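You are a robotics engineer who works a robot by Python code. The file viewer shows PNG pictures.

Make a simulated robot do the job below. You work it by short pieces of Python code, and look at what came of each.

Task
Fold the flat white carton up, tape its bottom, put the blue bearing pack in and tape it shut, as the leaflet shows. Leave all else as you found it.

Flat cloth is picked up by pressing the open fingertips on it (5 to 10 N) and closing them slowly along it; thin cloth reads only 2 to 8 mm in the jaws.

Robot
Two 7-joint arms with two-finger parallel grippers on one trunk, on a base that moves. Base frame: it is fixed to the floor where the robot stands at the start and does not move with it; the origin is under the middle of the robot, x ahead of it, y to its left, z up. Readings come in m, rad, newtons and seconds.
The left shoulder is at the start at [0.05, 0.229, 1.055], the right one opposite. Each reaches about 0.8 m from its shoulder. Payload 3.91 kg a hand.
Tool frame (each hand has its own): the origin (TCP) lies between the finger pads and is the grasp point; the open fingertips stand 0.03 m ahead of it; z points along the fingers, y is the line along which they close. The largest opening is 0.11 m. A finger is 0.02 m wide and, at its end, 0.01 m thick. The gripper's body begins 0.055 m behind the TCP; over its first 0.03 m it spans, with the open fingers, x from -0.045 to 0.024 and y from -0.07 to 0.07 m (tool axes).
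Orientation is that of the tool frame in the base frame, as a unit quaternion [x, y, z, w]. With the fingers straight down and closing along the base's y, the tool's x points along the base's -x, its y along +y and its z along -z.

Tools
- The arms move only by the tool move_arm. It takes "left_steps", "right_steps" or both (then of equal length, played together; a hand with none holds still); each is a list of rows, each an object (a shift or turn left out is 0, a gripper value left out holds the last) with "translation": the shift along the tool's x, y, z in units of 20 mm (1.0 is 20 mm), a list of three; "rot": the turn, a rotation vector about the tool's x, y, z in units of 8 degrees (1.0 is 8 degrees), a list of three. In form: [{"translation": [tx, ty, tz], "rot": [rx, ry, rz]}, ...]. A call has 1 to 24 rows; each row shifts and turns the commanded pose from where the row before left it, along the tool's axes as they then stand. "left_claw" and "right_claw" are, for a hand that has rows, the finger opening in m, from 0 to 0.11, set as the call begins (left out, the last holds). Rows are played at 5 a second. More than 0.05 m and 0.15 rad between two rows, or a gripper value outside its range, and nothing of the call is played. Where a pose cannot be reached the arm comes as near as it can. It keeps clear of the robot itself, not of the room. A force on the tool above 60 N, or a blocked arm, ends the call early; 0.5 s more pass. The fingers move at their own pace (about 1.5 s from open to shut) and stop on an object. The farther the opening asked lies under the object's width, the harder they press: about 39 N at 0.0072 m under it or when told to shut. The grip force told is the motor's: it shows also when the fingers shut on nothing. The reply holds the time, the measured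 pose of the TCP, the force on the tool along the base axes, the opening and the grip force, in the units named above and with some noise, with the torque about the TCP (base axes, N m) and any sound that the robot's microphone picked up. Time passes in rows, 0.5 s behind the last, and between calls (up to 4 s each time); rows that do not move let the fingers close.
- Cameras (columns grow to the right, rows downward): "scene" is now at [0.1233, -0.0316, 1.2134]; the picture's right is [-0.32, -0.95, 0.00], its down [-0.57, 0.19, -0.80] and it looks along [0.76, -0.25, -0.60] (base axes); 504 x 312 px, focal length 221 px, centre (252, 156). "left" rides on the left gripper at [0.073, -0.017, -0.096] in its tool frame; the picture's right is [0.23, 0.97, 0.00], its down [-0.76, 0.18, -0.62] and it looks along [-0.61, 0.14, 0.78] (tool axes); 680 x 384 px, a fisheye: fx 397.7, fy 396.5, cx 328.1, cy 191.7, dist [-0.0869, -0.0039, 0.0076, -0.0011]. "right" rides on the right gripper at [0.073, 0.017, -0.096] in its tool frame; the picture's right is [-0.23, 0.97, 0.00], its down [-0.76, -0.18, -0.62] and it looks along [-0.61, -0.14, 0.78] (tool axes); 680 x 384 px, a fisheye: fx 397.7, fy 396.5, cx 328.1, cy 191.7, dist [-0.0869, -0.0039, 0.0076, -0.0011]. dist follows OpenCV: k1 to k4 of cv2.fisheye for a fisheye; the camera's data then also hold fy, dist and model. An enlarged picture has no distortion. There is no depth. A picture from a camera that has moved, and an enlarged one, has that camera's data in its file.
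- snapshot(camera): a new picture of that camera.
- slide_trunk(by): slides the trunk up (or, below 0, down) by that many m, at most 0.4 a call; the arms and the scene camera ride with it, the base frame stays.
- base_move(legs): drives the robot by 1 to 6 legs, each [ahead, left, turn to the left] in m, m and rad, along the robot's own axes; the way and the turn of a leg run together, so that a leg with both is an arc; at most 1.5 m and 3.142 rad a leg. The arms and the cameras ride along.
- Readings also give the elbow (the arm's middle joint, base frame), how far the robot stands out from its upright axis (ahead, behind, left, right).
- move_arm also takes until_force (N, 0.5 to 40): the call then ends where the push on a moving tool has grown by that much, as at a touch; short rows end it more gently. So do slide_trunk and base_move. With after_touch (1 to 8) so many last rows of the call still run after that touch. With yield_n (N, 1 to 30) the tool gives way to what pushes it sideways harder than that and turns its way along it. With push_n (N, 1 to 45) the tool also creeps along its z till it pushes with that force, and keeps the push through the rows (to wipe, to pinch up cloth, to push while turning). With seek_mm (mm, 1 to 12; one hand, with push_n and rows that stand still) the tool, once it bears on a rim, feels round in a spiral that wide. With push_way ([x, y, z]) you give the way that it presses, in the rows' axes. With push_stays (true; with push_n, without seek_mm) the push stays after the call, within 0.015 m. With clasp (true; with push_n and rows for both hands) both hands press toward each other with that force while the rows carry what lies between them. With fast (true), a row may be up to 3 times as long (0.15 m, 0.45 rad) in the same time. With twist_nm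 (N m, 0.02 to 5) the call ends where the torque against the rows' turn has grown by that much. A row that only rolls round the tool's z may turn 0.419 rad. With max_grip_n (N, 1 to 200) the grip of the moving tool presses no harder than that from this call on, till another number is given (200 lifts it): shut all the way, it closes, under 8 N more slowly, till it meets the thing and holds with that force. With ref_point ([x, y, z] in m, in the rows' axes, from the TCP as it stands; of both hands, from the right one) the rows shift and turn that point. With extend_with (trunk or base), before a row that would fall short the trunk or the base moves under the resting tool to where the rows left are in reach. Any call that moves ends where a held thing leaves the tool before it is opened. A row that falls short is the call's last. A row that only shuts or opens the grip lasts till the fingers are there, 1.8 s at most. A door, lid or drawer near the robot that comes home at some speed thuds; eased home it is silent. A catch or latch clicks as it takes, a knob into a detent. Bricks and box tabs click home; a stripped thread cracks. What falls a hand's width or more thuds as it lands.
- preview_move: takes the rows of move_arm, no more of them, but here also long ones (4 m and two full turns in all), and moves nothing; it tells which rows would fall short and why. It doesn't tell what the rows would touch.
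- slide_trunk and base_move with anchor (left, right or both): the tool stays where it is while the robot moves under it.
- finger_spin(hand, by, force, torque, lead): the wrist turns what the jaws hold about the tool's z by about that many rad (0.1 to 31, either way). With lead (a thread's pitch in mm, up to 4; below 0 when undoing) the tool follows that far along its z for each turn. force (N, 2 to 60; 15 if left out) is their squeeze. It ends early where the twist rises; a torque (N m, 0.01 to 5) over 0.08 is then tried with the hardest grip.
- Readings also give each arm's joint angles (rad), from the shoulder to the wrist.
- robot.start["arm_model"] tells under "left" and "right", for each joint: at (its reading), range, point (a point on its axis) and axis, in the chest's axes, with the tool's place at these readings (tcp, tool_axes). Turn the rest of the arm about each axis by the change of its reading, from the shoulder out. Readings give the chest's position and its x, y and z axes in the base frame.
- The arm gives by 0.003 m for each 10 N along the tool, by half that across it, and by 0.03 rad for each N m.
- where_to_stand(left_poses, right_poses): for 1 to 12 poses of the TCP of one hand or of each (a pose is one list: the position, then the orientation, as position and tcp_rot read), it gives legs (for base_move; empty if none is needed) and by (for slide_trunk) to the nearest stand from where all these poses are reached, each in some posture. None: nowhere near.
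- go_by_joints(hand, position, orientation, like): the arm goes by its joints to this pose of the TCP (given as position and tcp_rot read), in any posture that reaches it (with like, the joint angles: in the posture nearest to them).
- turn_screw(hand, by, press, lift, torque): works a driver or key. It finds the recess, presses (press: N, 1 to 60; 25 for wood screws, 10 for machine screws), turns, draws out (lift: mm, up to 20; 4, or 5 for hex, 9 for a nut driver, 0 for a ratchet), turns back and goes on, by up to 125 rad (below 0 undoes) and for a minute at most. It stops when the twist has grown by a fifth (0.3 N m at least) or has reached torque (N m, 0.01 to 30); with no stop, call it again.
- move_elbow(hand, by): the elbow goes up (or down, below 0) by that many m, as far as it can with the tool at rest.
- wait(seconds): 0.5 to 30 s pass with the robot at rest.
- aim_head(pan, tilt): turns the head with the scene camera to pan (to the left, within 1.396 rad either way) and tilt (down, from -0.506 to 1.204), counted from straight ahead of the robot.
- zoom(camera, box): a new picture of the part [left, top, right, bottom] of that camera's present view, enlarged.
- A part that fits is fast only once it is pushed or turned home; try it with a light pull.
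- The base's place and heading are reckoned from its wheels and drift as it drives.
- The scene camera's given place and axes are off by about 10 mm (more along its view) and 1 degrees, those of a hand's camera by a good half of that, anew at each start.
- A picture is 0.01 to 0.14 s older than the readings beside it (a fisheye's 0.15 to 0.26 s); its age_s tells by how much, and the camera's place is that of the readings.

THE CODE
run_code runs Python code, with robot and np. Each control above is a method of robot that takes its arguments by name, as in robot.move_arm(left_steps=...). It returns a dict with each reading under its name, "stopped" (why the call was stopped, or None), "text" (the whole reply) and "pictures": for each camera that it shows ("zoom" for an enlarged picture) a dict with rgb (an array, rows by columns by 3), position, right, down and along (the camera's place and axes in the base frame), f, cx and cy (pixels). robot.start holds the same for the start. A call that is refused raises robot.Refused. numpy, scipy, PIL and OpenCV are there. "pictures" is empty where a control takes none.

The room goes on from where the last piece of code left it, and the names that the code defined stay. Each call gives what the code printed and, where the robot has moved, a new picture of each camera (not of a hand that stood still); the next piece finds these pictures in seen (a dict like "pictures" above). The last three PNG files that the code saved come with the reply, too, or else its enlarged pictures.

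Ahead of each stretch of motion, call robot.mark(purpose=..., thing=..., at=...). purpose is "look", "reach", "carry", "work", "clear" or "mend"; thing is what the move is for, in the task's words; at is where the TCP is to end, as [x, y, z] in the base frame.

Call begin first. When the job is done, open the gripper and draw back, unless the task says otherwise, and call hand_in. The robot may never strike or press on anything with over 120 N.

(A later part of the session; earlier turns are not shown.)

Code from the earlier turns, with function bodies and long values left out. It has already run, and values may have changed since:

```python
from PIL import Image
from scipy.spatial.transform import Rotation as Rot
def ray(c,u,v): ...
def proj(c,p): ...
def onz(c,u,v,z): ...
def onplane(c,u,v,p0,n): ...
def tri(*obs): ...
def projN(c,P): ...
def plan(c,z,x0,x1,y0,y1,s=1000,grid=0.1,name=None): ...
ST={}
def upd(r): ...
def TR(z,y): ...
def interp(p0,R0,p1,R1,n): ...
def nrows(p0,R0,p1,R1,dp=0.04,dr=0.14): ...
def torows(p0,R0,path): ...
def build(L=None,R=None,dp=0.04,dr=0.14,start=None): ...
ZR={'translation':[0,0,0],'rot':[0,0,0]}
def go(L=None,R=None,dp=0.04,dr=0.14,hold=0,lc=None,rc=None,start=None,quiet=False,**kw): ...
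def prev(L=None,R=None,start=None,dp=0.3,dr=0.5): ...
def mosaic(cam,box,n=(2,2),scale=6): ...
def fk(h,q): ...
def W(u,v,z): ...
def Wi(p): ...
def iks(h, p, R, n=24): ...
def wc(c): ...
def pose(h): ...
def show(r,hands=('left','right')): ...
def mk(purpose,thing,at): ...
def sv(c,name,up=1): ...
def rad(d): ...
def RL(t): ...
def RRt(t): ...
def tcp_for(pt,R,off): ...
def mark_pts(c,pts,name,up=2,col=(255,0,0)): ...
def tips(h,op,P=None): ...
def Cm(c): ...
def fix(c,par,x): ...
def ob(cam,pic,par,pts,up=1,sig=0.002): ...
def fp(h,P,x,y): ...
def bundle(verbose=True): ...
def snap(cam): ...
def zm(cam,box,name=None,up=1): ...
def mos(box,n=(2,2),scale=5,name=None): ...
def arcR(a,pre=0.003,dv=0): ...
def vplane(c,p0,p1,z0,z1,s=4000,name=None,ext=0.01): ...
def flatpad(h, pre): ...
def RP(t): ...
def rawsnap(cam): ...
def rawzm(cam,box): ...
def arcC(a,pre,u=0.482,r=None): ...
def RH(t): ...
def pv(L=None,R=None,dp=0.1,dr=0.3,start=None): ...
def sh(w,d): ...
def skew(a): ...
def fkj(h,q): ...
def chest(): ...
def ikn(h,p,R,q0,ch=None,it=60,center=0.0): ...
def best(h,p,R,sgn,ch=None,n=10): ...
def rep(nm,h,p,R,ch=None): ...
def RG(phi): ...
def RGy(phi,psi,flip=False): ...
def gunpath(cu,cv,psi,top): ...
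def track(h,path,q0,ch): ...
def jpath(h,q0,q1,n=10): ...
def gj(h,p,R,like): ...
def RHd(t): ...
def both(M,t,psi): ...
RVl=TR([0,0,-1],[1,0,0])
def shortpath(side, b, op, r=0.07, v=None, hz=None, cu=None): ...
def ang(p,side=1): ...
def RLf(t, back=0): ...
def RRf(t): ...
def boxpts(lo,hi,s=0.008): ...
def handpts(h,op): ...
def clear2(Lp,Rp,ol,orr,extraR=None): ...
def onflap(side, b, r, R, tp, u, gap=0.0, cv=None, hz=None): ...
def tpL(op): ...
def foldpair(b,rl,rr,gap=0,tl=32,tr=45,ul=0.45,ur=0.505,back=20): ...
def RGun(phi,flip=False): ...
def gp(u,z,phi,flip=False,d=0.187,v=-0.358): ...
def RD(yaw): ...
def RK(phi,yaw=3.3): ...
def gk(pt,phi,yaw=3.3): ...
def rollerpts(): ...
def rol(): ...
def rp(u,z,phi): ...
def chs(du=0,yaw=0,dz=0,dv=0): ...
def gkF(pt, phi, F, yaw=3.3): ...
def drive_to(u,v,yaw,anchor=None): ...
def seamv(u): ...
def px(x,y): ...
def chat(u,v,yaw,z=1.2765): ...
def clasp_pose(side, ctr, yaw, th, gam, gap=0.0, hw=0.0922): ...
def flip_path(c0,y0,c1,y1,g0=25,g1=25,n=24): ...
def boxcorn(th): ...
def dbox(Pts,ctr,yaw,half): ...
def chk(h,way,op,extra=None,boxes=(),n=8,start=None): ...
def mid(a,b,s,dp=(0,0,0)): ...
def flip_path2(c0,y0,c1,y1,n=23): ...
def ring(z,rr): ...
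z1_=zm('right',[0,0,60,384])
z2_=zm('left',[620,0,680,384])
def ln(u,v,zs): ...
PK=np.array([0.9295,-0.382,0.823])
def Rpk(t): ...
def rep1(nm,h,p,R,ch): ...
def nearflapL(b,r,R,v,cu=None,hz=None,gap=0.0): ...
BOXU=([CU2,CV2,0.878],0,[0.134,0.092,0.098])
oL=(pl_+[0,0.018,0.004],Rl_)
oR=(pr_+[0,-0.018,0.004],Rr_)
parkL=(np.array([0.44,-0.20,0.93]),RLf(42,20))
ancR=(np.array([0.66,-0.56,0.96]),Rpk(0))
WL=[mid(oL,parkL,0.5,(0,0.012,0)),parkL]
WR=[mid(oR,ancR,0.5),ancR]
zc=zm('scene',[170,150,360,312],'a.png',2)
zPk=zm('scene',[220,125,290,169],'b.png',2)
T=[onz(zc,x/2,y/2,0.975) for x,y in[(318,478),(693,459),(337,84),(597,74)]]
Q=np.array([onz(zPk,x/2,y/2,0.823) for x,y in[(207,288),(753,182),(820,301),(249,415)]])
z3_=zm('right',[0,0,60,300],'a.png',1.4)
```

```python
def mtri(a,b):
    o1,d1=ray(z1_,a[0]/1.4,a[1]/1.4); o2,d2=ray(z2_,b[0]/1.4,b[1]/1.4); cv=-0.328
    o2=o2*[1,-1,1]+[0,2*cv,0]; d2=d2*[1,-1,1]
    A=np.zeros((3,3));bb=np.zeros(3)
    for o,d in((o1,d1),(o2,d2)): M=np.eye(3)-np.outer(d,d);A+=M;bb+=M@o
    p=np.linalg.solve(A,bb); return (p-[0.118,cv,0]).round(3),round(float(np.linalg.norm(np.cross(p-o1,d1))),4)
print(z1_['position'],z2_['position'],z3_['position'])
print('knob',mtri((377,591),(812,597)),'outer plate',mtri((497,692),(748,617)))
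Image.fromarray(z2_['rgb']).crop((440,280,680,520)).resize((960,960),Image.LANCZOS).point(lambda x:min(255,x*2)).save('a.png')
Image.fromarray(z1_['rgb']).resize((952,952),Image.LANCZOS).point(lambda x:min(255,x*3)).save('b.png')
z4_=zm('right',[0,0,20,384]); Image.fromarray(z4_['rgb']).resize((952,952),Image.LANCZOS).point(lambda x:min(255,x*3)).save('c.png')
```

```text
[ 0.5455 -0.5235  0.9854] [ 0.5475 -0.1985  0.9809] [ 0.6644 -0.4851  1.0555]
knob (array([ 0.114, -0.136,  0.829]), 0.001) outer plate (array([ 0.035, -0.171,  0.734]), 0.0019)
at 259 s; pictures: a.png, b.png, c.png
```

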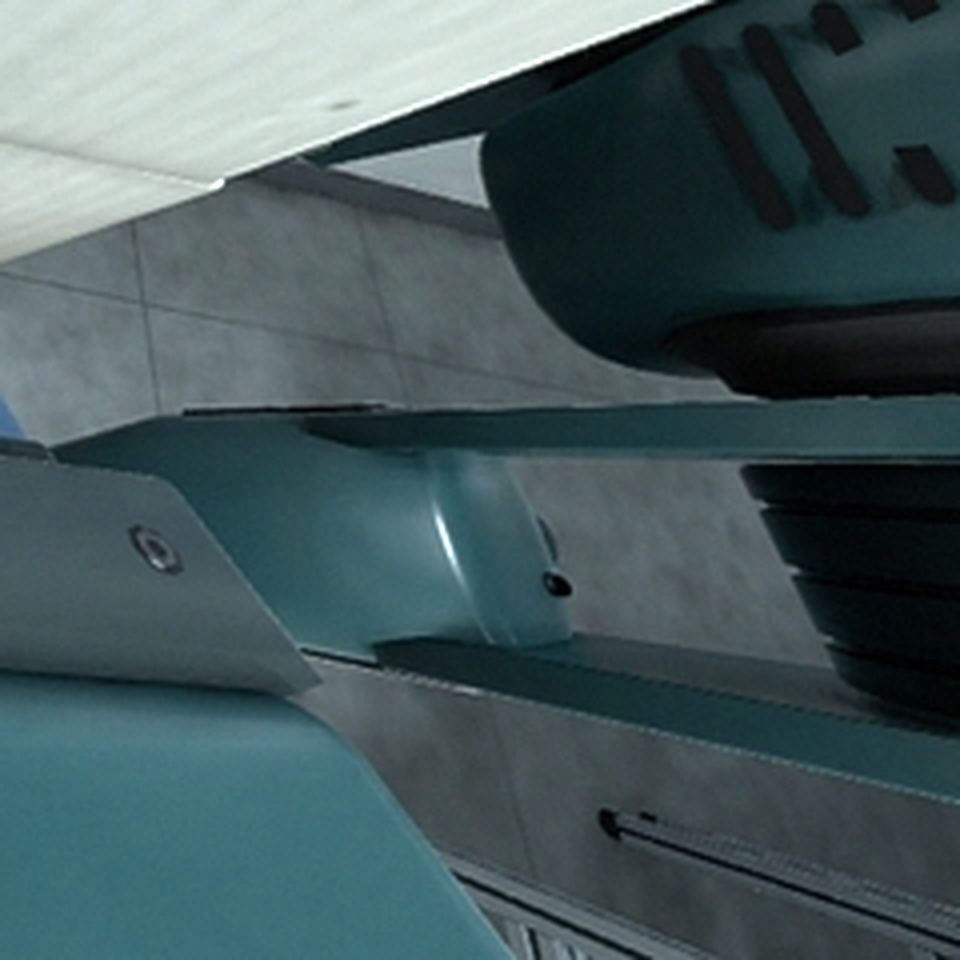

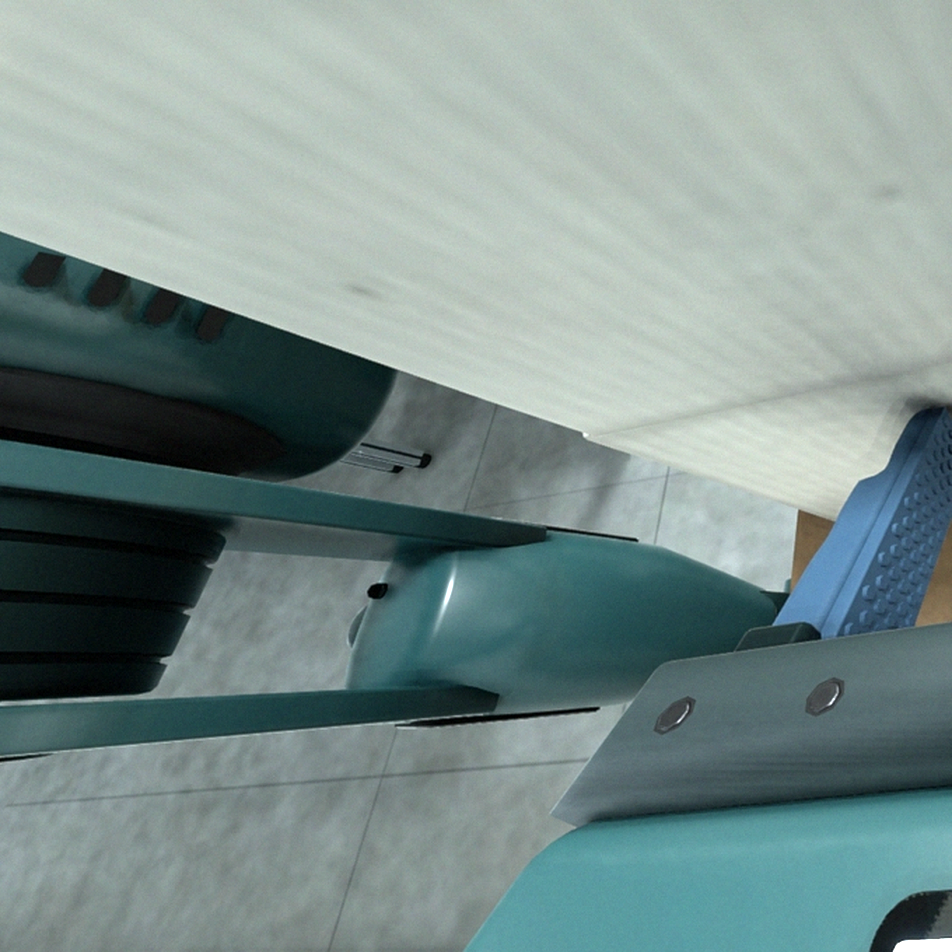

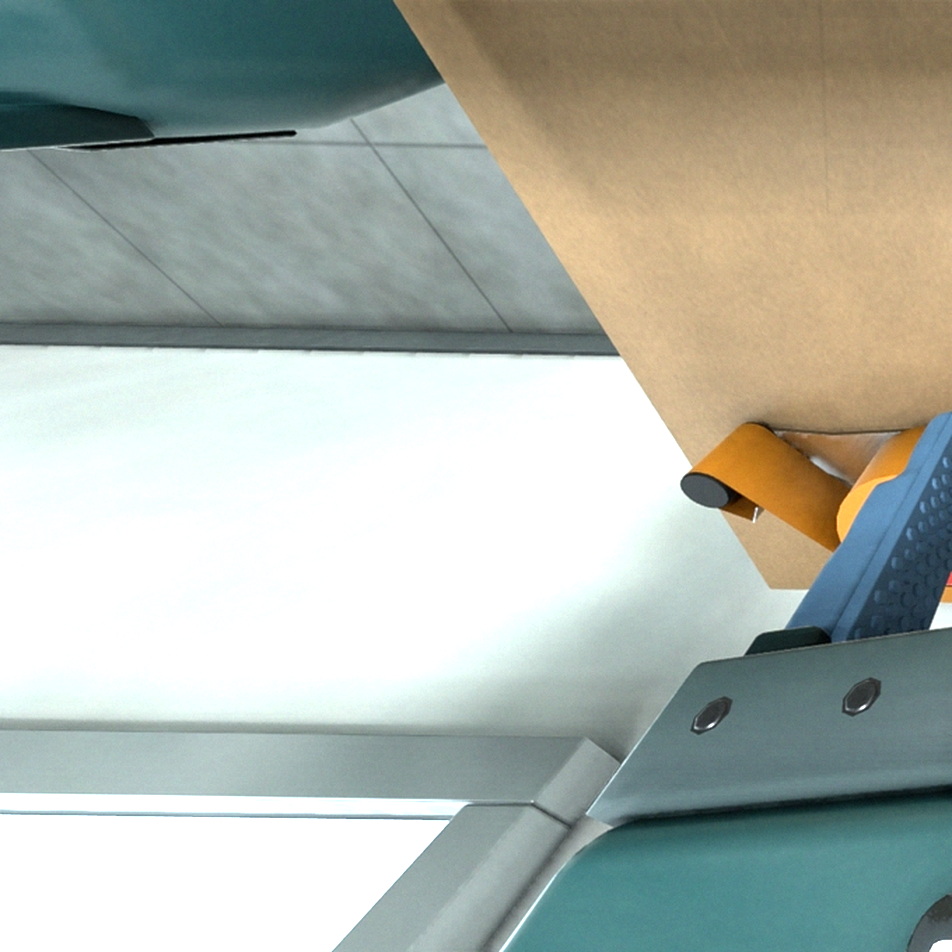

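```python
print(tri((z1_,497/1.4,703/1.4),(z4_,152/1.4,134/1.4)))
rep1('pack','right',PK+[0,0,-0.006],Rpk(11),chat(0.137,-0.345,68))
mk('reach','blue bearing pack',ancR[0])
r=drive_to(0.137,-0.345,68,anchor='right'); show(r)
```

```text
(array([ 0.2501, -0.5094,  0.7943]), [0.0008, 0.0008])
pack                   r margin 0.59 q [ 0.37  0.71  1.1   0.63 -0.   -1.22  1.32] elbow [ 0.6  -0.38  1.07]
chest [ 0.1271 -0.3421  1.2755] 36.1
t 267.6 stopped: stopped in leg 1: the robot was blocked (the scanner: something stands in the base's way); the commanded pose is now the measured one
left [ 0.3105 -0.0491  0.9313] z [ 0.601 -0.388 -0.699] y [-0.253  0.737 -0.626] F [ 0.9 -1.1  0.5] T [ 0.01  0.01 -0.01] open 0.0008 grip 0.0
    q [ 0.71  1.16 -1.46  2.21  0.95 -0.46  0.96] elbow [-0.05  0.15  1.17]
right [ 0.659  -0.5647  0.9583] z [-0.     0.006 -1.   ] y [0.98  0.201 0.001] F [0.7 0.3 0. ] T [ 0.06 -0.03  0.04] open 0.0899 grip 0.1
    q [ 0.41  1.72 -0.96  1.91  1.53 -1.    2.25] elbow [ 0.48 -0.75  1.31]
  >> stops so far: 1
  >> stopped in leg 1: the robot was blocked (the scanner: something stands in the base's way); the commanded pose is now the measured one
at 268 s; pictures: scene, right, left
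```

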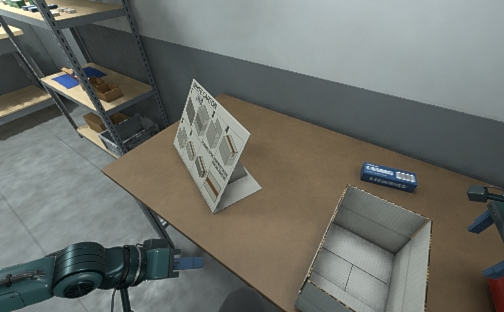

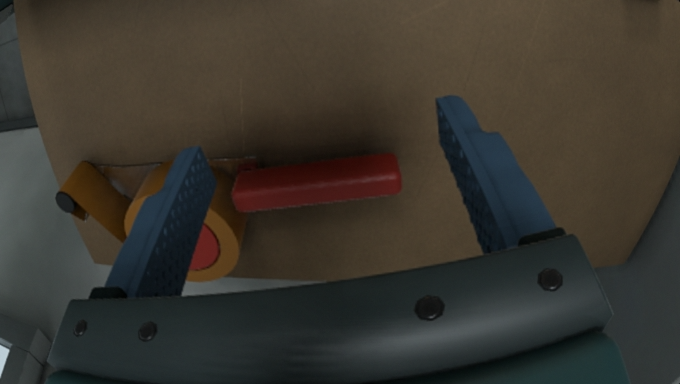

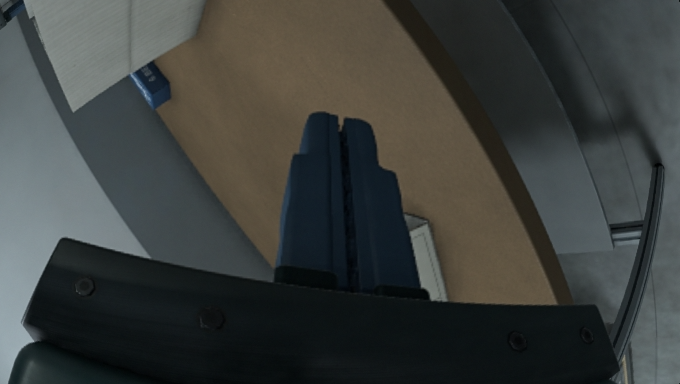

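```python
print(r['text'])
z5_=zm('right',[0,0,20,384]); Image.fromarray(z5_['rgb']).resize((952,952),Image.LANCZOS).point(lambda x:min(255,x*2)).save('a.png')
z6_=zm('left',[0,0,680,20]); Image.fromarray(z6_['rgb']).resize((952,952),Image.LANCZOS).point(lambda x:min(255,x*2)).save('b.png')
z7_=zm('left',[600,0,680,300]); Image.fromarray(z7_['rgb']).resize((952,952),Image.LANCZOS).point(lambda x:min(255,x*2)).save('c.png')
print(z6_['position'],z6_['along'],z6_['f'])
```

```text
time: 267.6
left_position: [0.3144, 0.0001, 0.9313]
left_tcp_rot: [-0.295, 0.873, -0.262, 0.286]
left_ft_force: [1.1, -0.9, 0.5]
left_torque: [0.01, 0.01, -0.01]
left_opening: 0.0008
left_grip_force: 0.0
left_joint angles: [0.712, 1.157, -1.464, 2.213, 0.951, -0.457, 0.958]
left_elbow: [-0.0749, 0.1429, 1.1701]
right_position: [0.7392, -0.4547, 0.9583]
right_tcp_rot: [0.569, 0.822, 0.002, -0.002]
right_ft_force: [0.6, 0.4, 0.0]
right_torque: [0.06, -0.02, 0.04]
right_opening: 0.0899
right_grip_force: 0.1
right_joint angles: [0.408, 1.723, -0.962, 1.908, 1.529, -1.005, 2.248]
right_elbow: [0.5911, -0.6647, 1.3116]
trunk travel left (down, up): [-0.497, 0.006]
robot x, y, heading: [0.1773, -0.3151, 0.791]
stands out: [0.369, 0.295, 0.567, 0.594]
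chest position: [0.179, -0.318, 1.2755]
chest axes: [[0.7058, 0.7084, 0.0], [-0.7084, 0.7058, 0.0], [0.0, 0.0, 1.0]]
head pan, tilt: [-0.049, 0.75]
stops so far: 1
stopped in leg 1: the robot was blocked (the scanner: something stands in the base's way); the commanded pose is now the measured one
[ 0.2075 -0.0699  0.9803] [ 0.8942  0.1438 -0.424 ] 185.7
at 268 s; pictures: a.png, b.png, c.png
```

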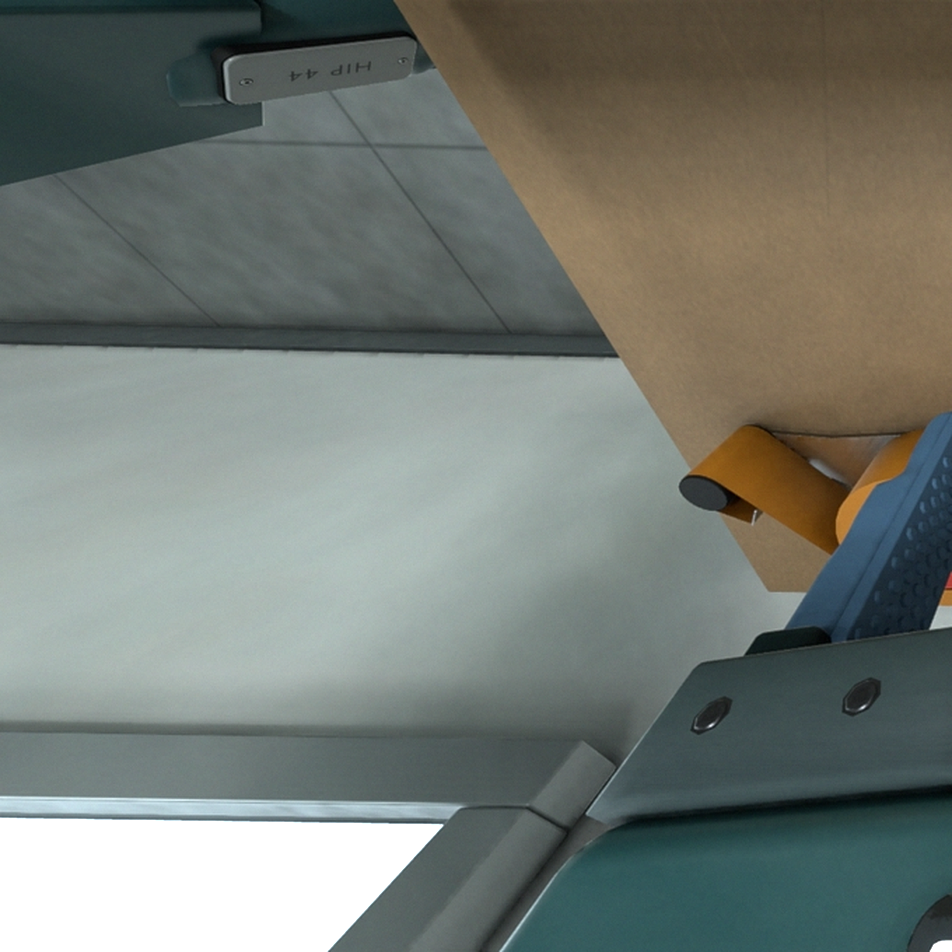

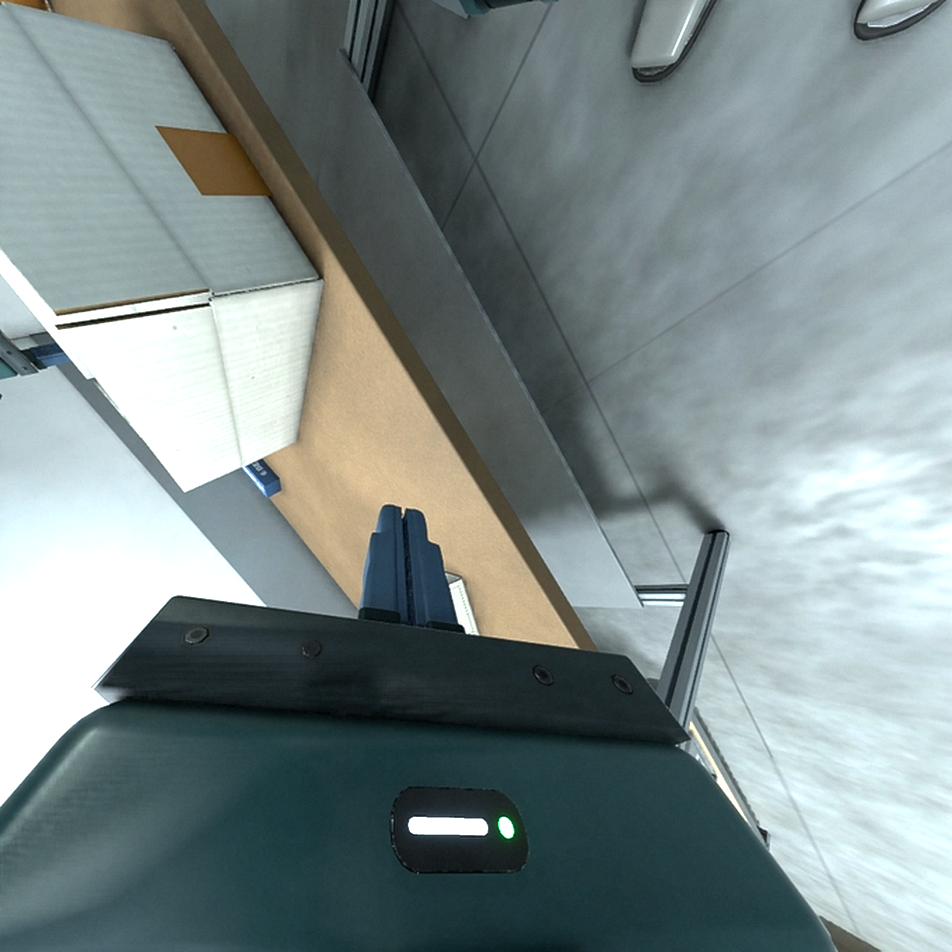

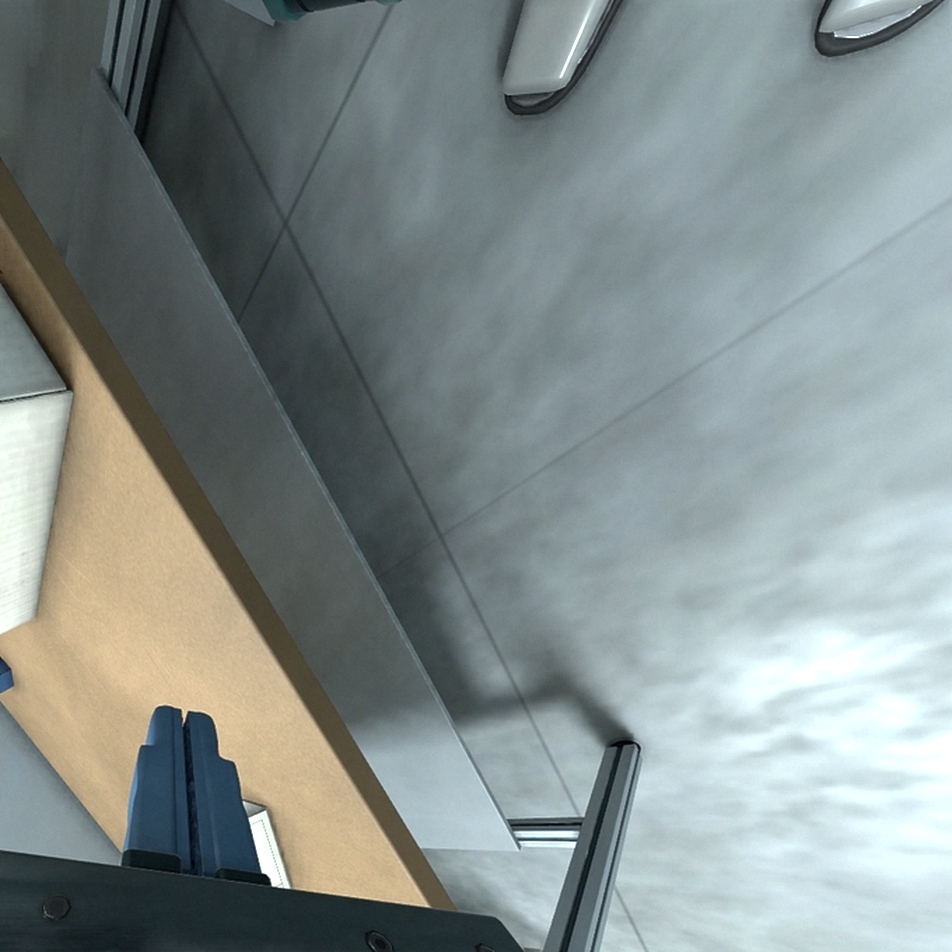

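```python
c,Cx=chest()
for a,b in [((262,125),(273,24)),((418,75),(283,20))]:
    p,e=tri((z5_,a[0]/1.4,a[1]/1.4),(z7_,b[0]/1.4,b[1]/1.4)); print(p,e,Cx.T@(p-c))
print('table edge',[onz(z7_,x/1.4,y/1.4,0.78).round(3) for x,y in[(0,205),(200,500),(430,880)]],[onz(z5_,x/1.4,y/1.4,0.78).round(3) for x,y in[(395,0),(620,355)]])
print('toes',onz(z7_,520/1.4,110/1.4,0.0),onz(z7_,820/1.4,50/1.4,0.0))
z8_=zm('left',[450,0,680,10]); Image.fromarray(z8_['rgb']).resize((952,952),Image.LANCZOS).point(lambda x:min(255,x*2)).save('a.png')
z9_=zm('left',[0,0,680,2]); print(z9_['f'],z8_['f'])
```

```text
[ 0.2572 -0.4174  0.6838] [0.1163, 0.1163] [ 0.0607 -0.1376 -0.5917]
[ 0.2643 -0.4222  0.6206] [0.09, 0.09] [ 0.0637 -0.1456 -0.6549]
table edge [array([ 0.37 , -0.335,  0.78 ]), array([ 0.366, -0.159,  0.78 ]), array([0.38 , 0.142, 0.78 ])] [array([ 0.369, -0.469,  0.78 ]), array([ 0.364, -0.619,  0.78 ])]
toes [ 0.2997 -0.4     0.    ] [ 0.1497 -0.197   0.    ]
185.7 379.8
at 268 s; pictures: a.png
```

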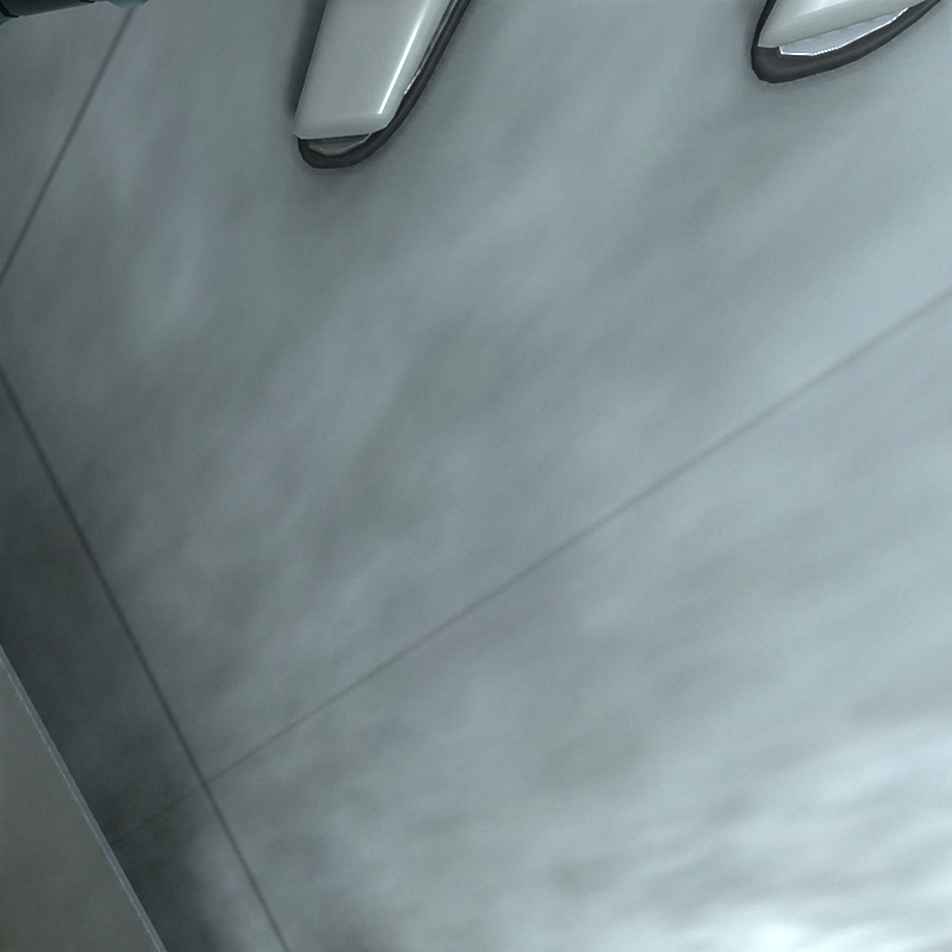

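```python
ft=onz(z7_,622/1.4,745/1.4,0.0); print('left foot',ft)
for z in(0.15,0.2,0.25,0.3): print(z,'rail at leg',onz(z7_,583/1.4,820/1.4,z).round(3),'shelf edge',onz(z7_,508/1.4,822/1.4,z).round(3),onz(z7_,300/1.4,440/1.4,z).round(3),onz(z7_,97/1.4,70/1.4,z).round(3))
o,d=ray(z7_,273/1.4,24/1.4)
for s in(0.3,0.4,0.5,0.6,0.7,0.8): print((o+s*d).round(3),(Cx.T@(o+s*d-c)).round(3))
o,d=ray(z5_,262/1.4,125/1.4)
for s in(0.4,0.45,0.5,0.55,0.6): print('plate corner',(o+s*d).round(3),(Cx.T@(o+s*d-c)).round(3))
```

```text
left foot [0.4738 0.5301 0.    ]
0.15 rail at leg [0.529 0.599 0.15 ] shelf edge [0.65  0.596 0.15 ] [ 0.616 -0.329  0.15 ] [ 0.595 -0.94   0.15 ]
0.2 rail at leg [0.51  0.559 0.2  ] shelf edge [0.623 0.556 0.2  ] [ 0.591 -0.313  0.2  ] [ 0.572 -0.887  0.2  ]
0.25 rail at leg [0.49  0.518 0.25 ] shelf edge [0.596 0.516 0.25 ] [ 0.566 -0.298  0.25 ] [ 0.548 -0.835  0.25 ]
0.3 rail at leg [0.471 0.478 0.3  ] shelf edge [0.57  0.476 0.3  ] [ 0.542 -0.282  0.3  ] [ 0.525 -0.782  0.3  ]
[ 0.266 -0.241  0.741] [ 0.172 -0.    -0.534]
[ 0.285 -0.298  0.661] [ 0.154 -0.058 -0.614]
[ 0.305 -0.355  0.581] [ 0.136 -0.115 -0.694]
[ 0.324 -0.412  0.502] [ 0.118 -0.173 -0.774]
[ 0.344 -0.469  0.422] [ 0.1   -0.231 -0.854]
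[ 0.363 -0.526  0.342] [ 0.082 -0.288 -0.933]
plate corner [ 0.337 -0.506  0.825] [ 0.073 -0.256 -0.45 ]
plate corner [ 0.297 -0.508  0.796] [ 0.039 -0.234 -0.479]
plate corner [ 0.256 -0.51   0.767] [ 0.005 -0.211 -0.508]
plate corner [ 0.215 -0.511  0.738] [-0.029 -0.189 -0.537]
plate corner [ 0.174 -0.513  0.709] [-0.063 -0.166 -0.566]
at 268 s; pictures: none, as the robot has not moved
```

```python
def drive_via(way,anchor=None):
    c,Cx=chest(); y0=np.arctan2(Cx[1,0],Cx[0,0]); p=c[:2].copy(); legs=[]
    for u,v,yaw in way:
        dy=rad(yaw)-y0; d=Rot.from_euler('z',-(y0+dy/2)).apply([u-p[0],v-p[1],0])/np.sinc(dy/2/np.pi)
        legs.append([float(d[0]),float(d[1]),float(dy)]); p=np.array([u,v]); y0=rad(yaw)
    r=upd(robot.base_move(legs=legs,**({'anchor':anchor} if anchor else {})))
    c,Cx=chest(); print('chest',c,np.degrees(np.arctan2(Cx[1,0],Cx[0,0])).round(1)); return r
anc2=(np.array([0.83,-0.40,0.96]),Rpk(10))
WR=[(np.array([0.77,-0.52,0.96]),Rpk(6)),anc2]
chk('right',WR,0.09,None,[BOXU]); t=pv(R=WR); print(t)
e,m,el,qs=track('right',interp(*pose('right'),*anc2,8),np.array(ST['right_joint angles']),chest()); q0=qs[-1]
for u,v,y in[(0.127,-0.342,36),(0.095,-0.345,44),(0.1,-0.35,58),(0.105,-0.35,70),(0.14,-0.35,85)]:
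    e,m,el,qs=track('right',[anc2],q0,chat(u,v,y)); q0=qs[-1]; print(round(e,4),m.round(2),q0.round(2),el[-1].round(2))
assert t.startswith('every')
mk('reach','blue bearing pack',anc2[0])
r=go(R=WR,dp=0.03)
```

```text
right [0.068 0.145 0.598]
right [0.062 0.142 0.691]
every row is in reach [n=4]
0.0 [0.64] [ 0.91  0.97 -0.94  1.24  1.12 -1.37  2.16] [ 0.57 -0.61  1.17]
0.0 [0.71] [ 0.84  1.13 -0.9   1.19  1.22 -1.3   2.11] [ 0.56 -0.59  1.19]
0.0 [0.81] [ 0.45  1.61 -0.92  1.39  1.58 -0.97  2.2 ] [ 0.59 -0.58  1.28]
0.0 [0.66] [ 0.46  1.91 -1.38  1.47  2.   -0.62  2.04] [ 0.61 -0.52  1.35]
0.0 [0.35] [ 0.89  2.21 -1.99  1.6   2.08 -0.49  1.92] [ 0.62 -0.48  1.38]
t 270.0 stopped: None
right [ 0.8301 -0.3981  0.9632] z [ 0.165  0.035 -0.986] y [0.965 0.201 0.169] F [ 1.   1.  -0.7] T [-0.01 -0.01  0.02] open 0.0899 grip 0.0
    q [ 0.85  0.94 -0.82  1.23  1.06 -1.42  2.14] elbow [ 0.57 -0.6   1.16]
  >> right joints allow a turn about the tool's z of: [0.873, -5.236]
  >> stops so far: 1
at 270 s; pictures: scene, right
```

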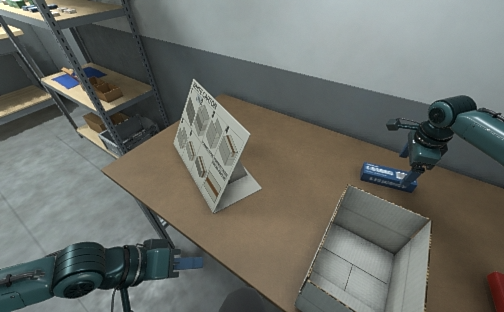

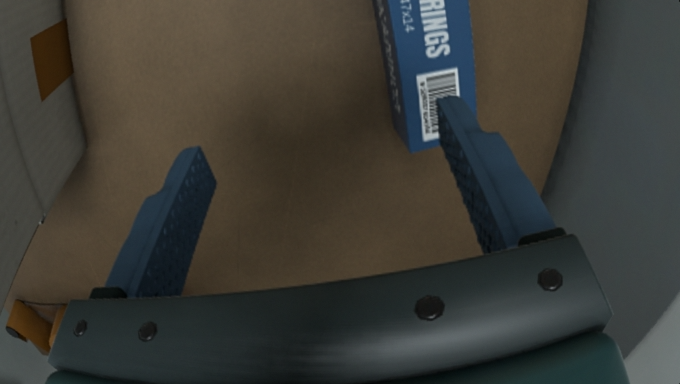

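```python
mk('reach','blue bearing pack',anc2[0])
r=drive_via([(0.097,-0.345,42),(0.103,-0.35,70),(0.14,-0.35,85)],anchor='right'); show(r)
```

```text
chest [ 0.1387 -0.349   1.277 ] 84.2
t 277.9 stopped: None
left [ 0.0446 -0.017   0.9302] z [ 0.691  0.186 -0.698] y [-0.716  0.304 -0.628] F [0.6 0.  0.6] T [ 0.    0.01 -0.02] open 0.0008 grip 0.0
    q [ 0.71  1.16 -1.46  2.21  0.95 -0.46  0.96] elbow [-0.35 -0.15  1.17]
right [ 0.8291 -0.4104  0.9616] z [ 0.173  0.029 -0.985] y [0.967 0.184 0.175] F [-0.1  0.7  0.2] T [0.02 0.01 0.01] open 0.0899 grip 0.0
    q [ 0.65  2.16 -1.95  1.61  2.42 -0.37  1.7 ] elbow [ 0.63 -0.45  1.4 ]
  >> stops so far: 1
at 278 s; pictures: scene, right, left
```

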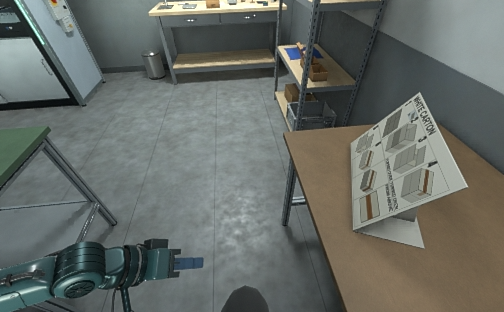

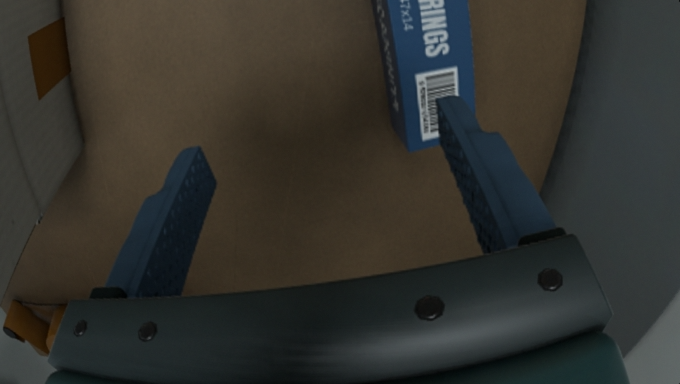

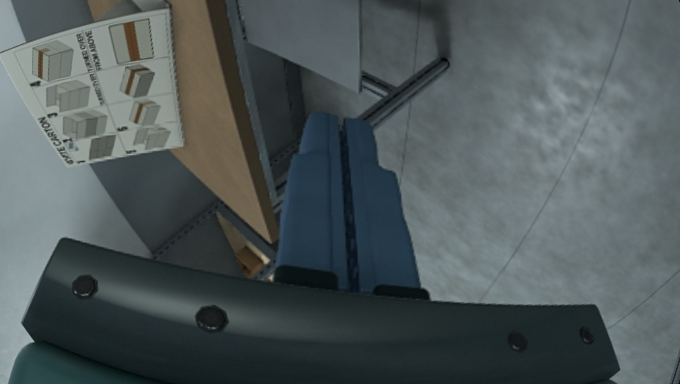

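```python
zr=zm('right',[290,0,560,60],'a.png',1.4)
zr2=zm('right',[0,0,140,200],'b.png',1.4)
```

```text
at 278 s; pictures: a.png, b.png
```

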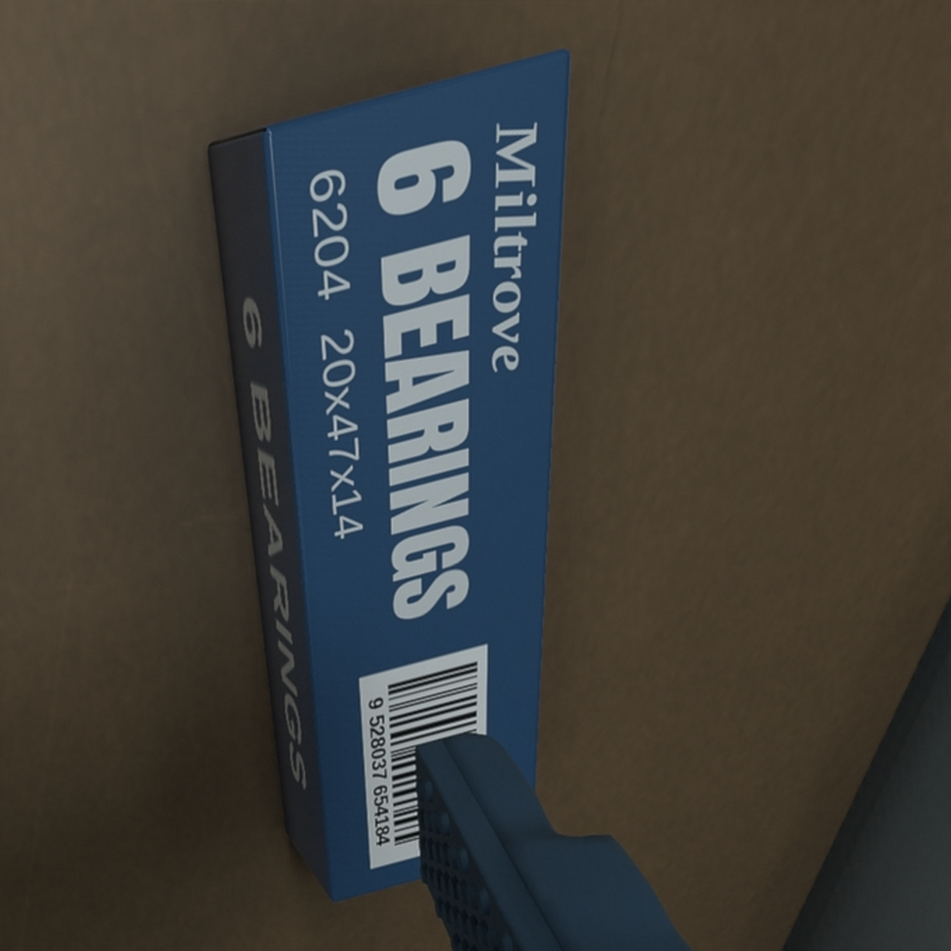

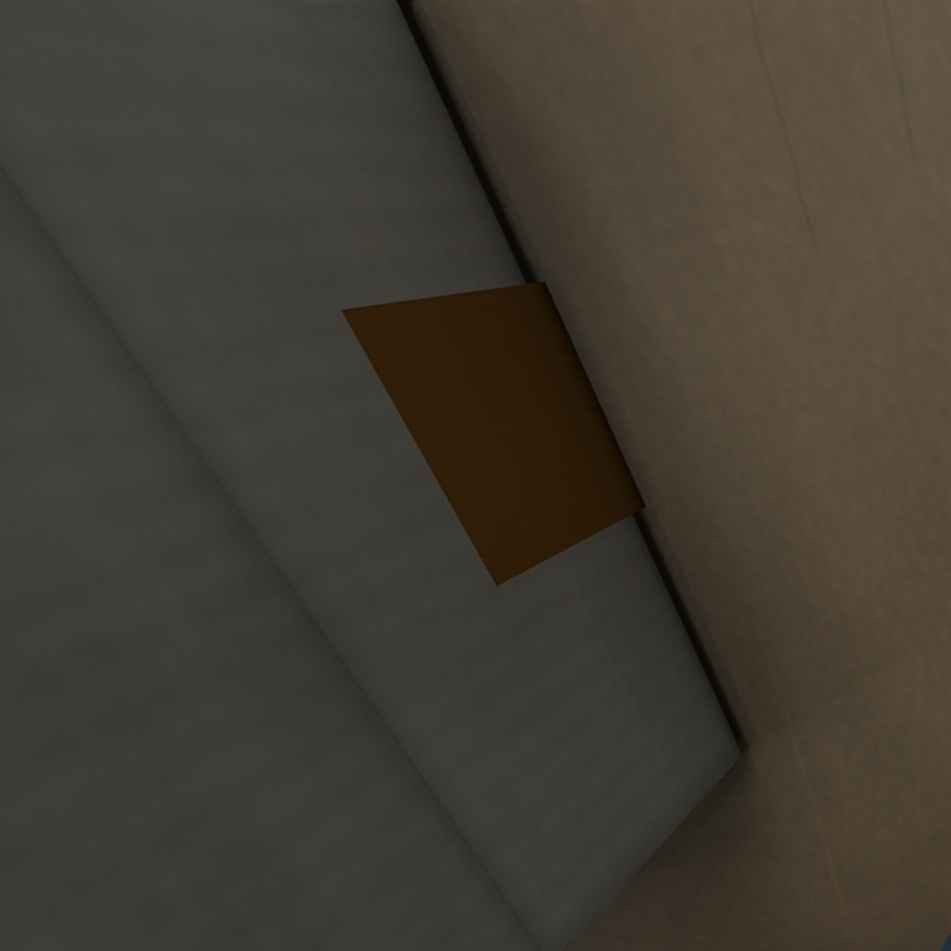

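```python
A,B,Cc=[onz(zr,x/1.4,y/1.4,0.823) for x,y in[(268,128),(569,49),(332,902)]]
print(A,B,Cc,np.linalg.norm(A-B),np.linalg.norm(A-Cc),onz(zr,208/1.4,146/1.4,0.78))
PKc=(B+Cc)/2; d=Cc-A; ypk=np.degrees(np.arctan2(d[0],-d[1])); print(PKc,ypk)
def Rpk2(t): return Rot.from_euler('z',rad(ypk))*Rot.from_euler('y',-rad(t))*RVl
ex=np.array([np.cos(rad(ypk)),np.sin(rad(ypk)),0])
for t in(6,8,10,12):
    R=Rpk2(t); g=np.array([PKc[0],PKc[1],0.8065])-R.apply([0,0,0.016])
    pre=g-R.apply([0,0,0.07])
    Q=g+R.apply(handpts('right',0.085)); print(t,g,Q[:,2].min().round(4),pv(R=[(pre,R),(g,R)]))
print('far wall corner',onz(zr2,745/1.4,752/1.4,0.782))
```

```text
[ 0.886  -0.3252  0.823 ] [ 0.9414 -0.3154  0.823 ] [ 0.9141 -0.49    0.823 ] 0.0563017104441344 0.16711617627220102 [ 0.8857 -0.3255  0.78  ]
[ 0.9278 -0.4027  0.823 ] 9.682101871344303
6 [ 0.9261 -0.403   0.8224] 0.7877 every row is in reach [n=3]
8 [ 0.9256 -0.403   0.8223] 0.786 every row is in reach [n=3]
10 [ 0.925  -0.4031  0.8223] 0.7843 every row is in reach [n=3]
12 [ 0.9245 -0.4032  0.8222] 0.7826 every row is in reach [n=3]
far wall corner [ 0.6518 -0.4664  0.782 ]
at 278 s; pictures: scene
```

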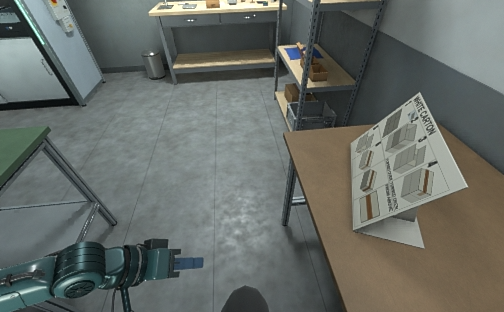

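```python
R=Rpk2(7); g=np.array([PKc[0],PKc[1],0.8055])-R.apply([0,0,0.016]); pre=g-R.apply([0,0,0.065])
mk('reach','blue bearing pack',g)
r=go(R=[(pre,R),(g,R)],dp=0.022,rc=0.085)
```

```text
t 282.1 stopped: None
right [ 0.9255 -0.4034  0.8211] z [ 0.12   0.028 -0.992] y [0.977 0.173 0.123] F [ 0.6 -1.  -0.7] T [0.04 0.03 0.01] open 0.0851 grip 0.1
    q [ 2.56  2.15 -2.49  0.52  1.35 -1.03  1.52] elbow [ 0.63 -0.42  1.14]
  >> right joints allow a turn about the tool's z of: [1.396, -4.538]
  >> stops so far: 1
at 282 s; pictures: scene, right
```

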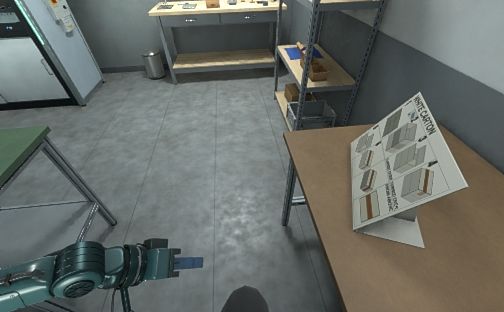

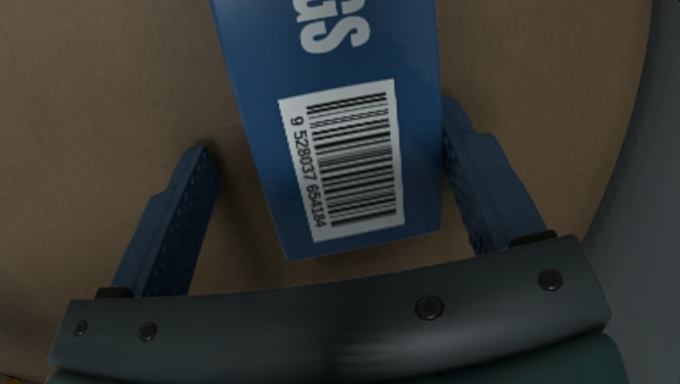

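```python
cr=snap('right'); p,R=pose('right')
E=[onz(cr,287,260,0.823),onz(cr,441,230,0.823)]; loc=[R.inv().apply(e-p) for e in E]; print(E,loc)
assert abs((loc[0][0]+loc[1][0])/2+0.0835)<0.01
mk('reach','blue bearing pack',p)
r=upd(robot.move_arm(right_steps=[ZR]*4,right_claw=0.0)); show(r,('right',))
```

```text
[array([ 0.913 , -0.4317,  0.823 ]), array([ 0.968 , -0.4263,  0.823 ])] [array([-0.0256, -0.0169, -0.0042]), array([-0.0299,  0.0378,  0.0026])]
Traceback (most recent call last):
  File "code155", line 3, in <module>
    assert abs((loc[0][0]+loc[1][0])/2+0.0835)<0.01
           ^^^^^^^^^^^^^^^^^^^^^^^^^^^^^^^^^^^^^^^^
AssertionError
at 282 s; pictures: none, as the robot has not moved
```

```python
zr3=zm('right',[60,0,620,40],'a.png',1.4)
zr4=zm('right',[0,100,60,384],'b.png',1.4)
print(zr['position'],zr['along'],cr['position'],cr['along'])
print(r['text'])
```

```text
[ 0.8163 -0.3383  1.0605] [ 0.119  -0.5964 -0.7938] [ 0.9207 -0.3323  0.9187] [ 0.0661 -0.5988 -0.7982]
time: 282.1
left_position: [0.0469, -0.0099, 0.9302]
left_tcp_rot: [-0.625, 0.677, -0.124, 0.368]
left_ft_force: [-0.4, 0.1, -0.1]
left_torque: [0.02, -0.03, 0.01]
left_opening: 0.0008
left_grip_force: 0.0
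left_joint angles: [0.716, 1.159, -1.463, 2.217, 0.953, -0.459, 0.96]
left_elbow: [-0.3216, -0.2084, 1.1682]
right_position: [0.9772, -0.2537, 0.8211]
right_tcp_rot: [0.579, 0.813, 0.052, 0.033]
right_ft_force: [0.7, -0.9, -0.7]
right_torque: [0.03, 0.04, 0.01]
right_opening: 0.0851
right_grip_force: 0.1
right_joint angles: [2.559, 2.149, -2.489, 0.518, 1.346, -1.035, 1.515]
right_elbow: [0.6883, -0.3162, 1.135]
right joints allow a turn about the tool's z of: [1.396, -4.538]
trunk travel left (down, up): [-0.496, 0.007]
robot x, y, heading: [0.191, -0.3242, 1.623]
stands out: [0.352, 0.295, 0.567, 0.846]
chest position: [0.1912, -0.3229, 1.2759]
chest axes: [[-0.055, 0.9985, 0.0001], [-0.9985, -0.055, -0.0001], [0.0, -0.0001, 1.0]]
head pan, tilt: [-0.049, 0.75]
stops so far: 1
at 282 s; pictures: a.png, b.png
```

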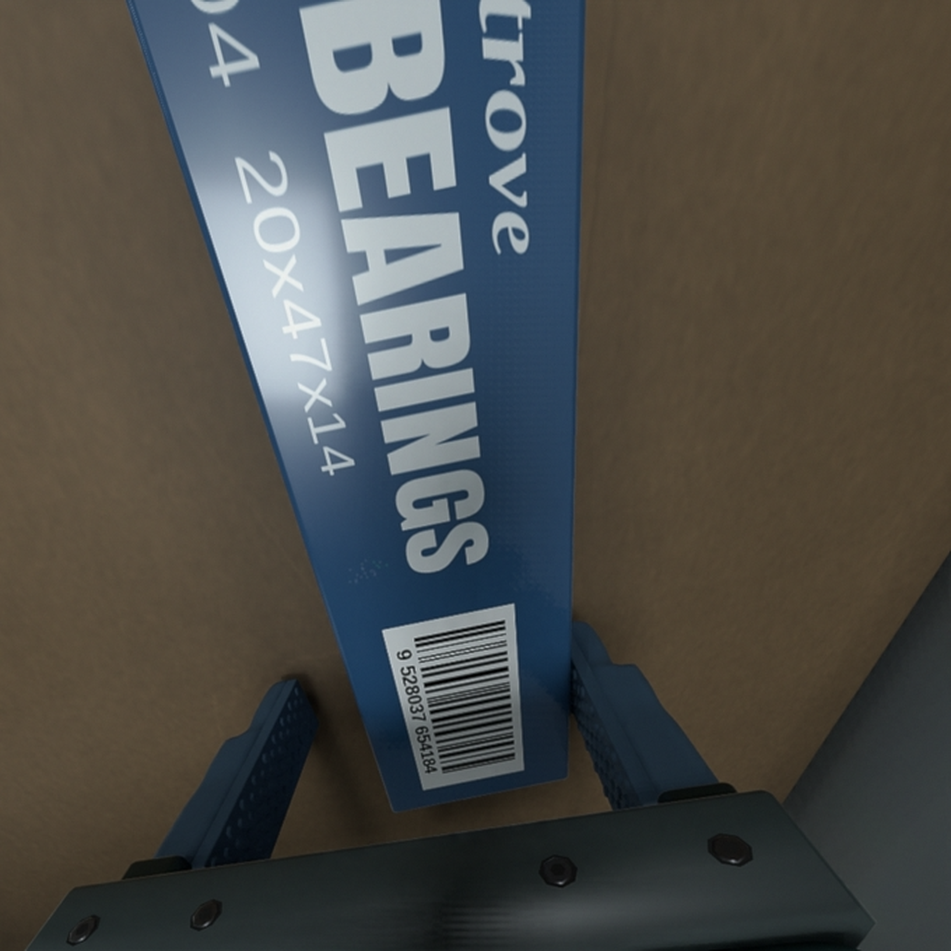

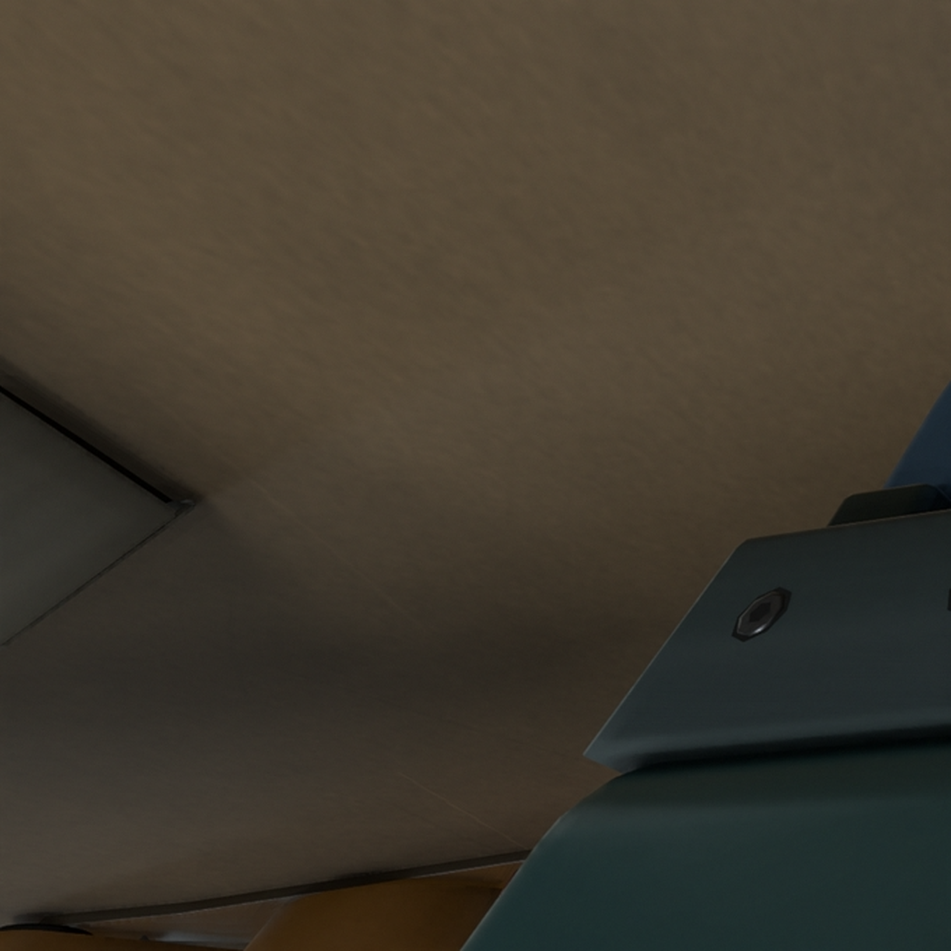

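```python
print('box corner now',onz(zr4,192/1.4,503/1.4,0.782),'before (0.6518,-0.4664)')
Ea=[onz(zr3,x/1.4,y/1.4,0.823) for x,y in[(392,811),(567,777),(128,0),(585,0)]]
print(np.round(Ea,4)); d=Ea[0]-Ea[2]; d2=Ea[1]-Ea[3]; print(np.degrees(np.arctan2(d[0],-d[1])),np.degrees(np.arctan2(d2[0],-d2[1])))
print([R.inv().apply(e-p).round(4) for e in Ea])
print('table far edge',onz(zr3,950/1.4,552/1.4,0.78),onz(zr3,790/1.4,810/1.4,0.78),onz(zr,950/1.4,595/1.4,0.78),onz(zr,785/1.4,950/1.4,0.78))
```

```text
box corner now [ 0.6613 -0.4645  0.782 ] before (0.6518,-0.4664)
[[ 0.9128 -0.4318  0.823 ]
 [ 0.9677 -0.4258  0.823 ]
 [ 0.897  -0.2927  0.823 ]
 [ 0.952  -0.2925  0.823 ]]
6.485272569526671 6.715599614606178
[array([-0.0256, -0.0171, -0.0042]), array([-0.0294,  0.0376,  0.0025]), array([ 0.1141, -0.0084, -0.0022]), array([0.1046, 0.0454, 0.0044])]
table far edge [ 1.1143 -0.3807  0.78  ] [ 1.115  -0.5101  0.78  ] [ 1.1168 -0.4349  0.78  ] [ 1.1112 -0.5617  0.78  ]
at 282 s; pictures: none, as the robot has not moved
```

```python
ypk=6.6
ax=np.array([-np.sin(rad(ypk)),np.cos(rad(ypk)),0]); endc=(Ea[0]+Ea[1])/2; PKc=endc+0.0835*ax
R=Rpk2(8); g=np.array([PKc[0],PKc[1],0.806])-R.apply([0,0,0.016])
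WR=[(g-0.04*ax,R),(g,R)]
t=pv(R=WR); print(g,t); assert t.startswith('every')
mk('mend','blue bearing pack, grip its middle',g)
r=go(R=WR,dp=0.01)
cr=snap('right'); sv(cr,'a.png',1.4)
```

```text
[ 0.9284 -0.3461  0.8218] every row is in reach [n=2]
t 283.8 stopped: None
right [ 0.9282 -0.3455  0.8215] z [ 0.137  0.009 -0.991] y [0.984 0.109 0.137] F [ 0.2  0.4 -0.7] T [ 0.01 -0.    0.02] open 0.0849 grip 0.1
    q [ 2.75  2.19 -2.4   0.61  1.   -1.12  1.72] elbow [ 0.63 -0.4   1.11]
  >> right joints allow a turn about the tool's z of: [1.396, -4.712]
  >> stops so far: 1
at 284 s; pictures: scene, right, a.png
```

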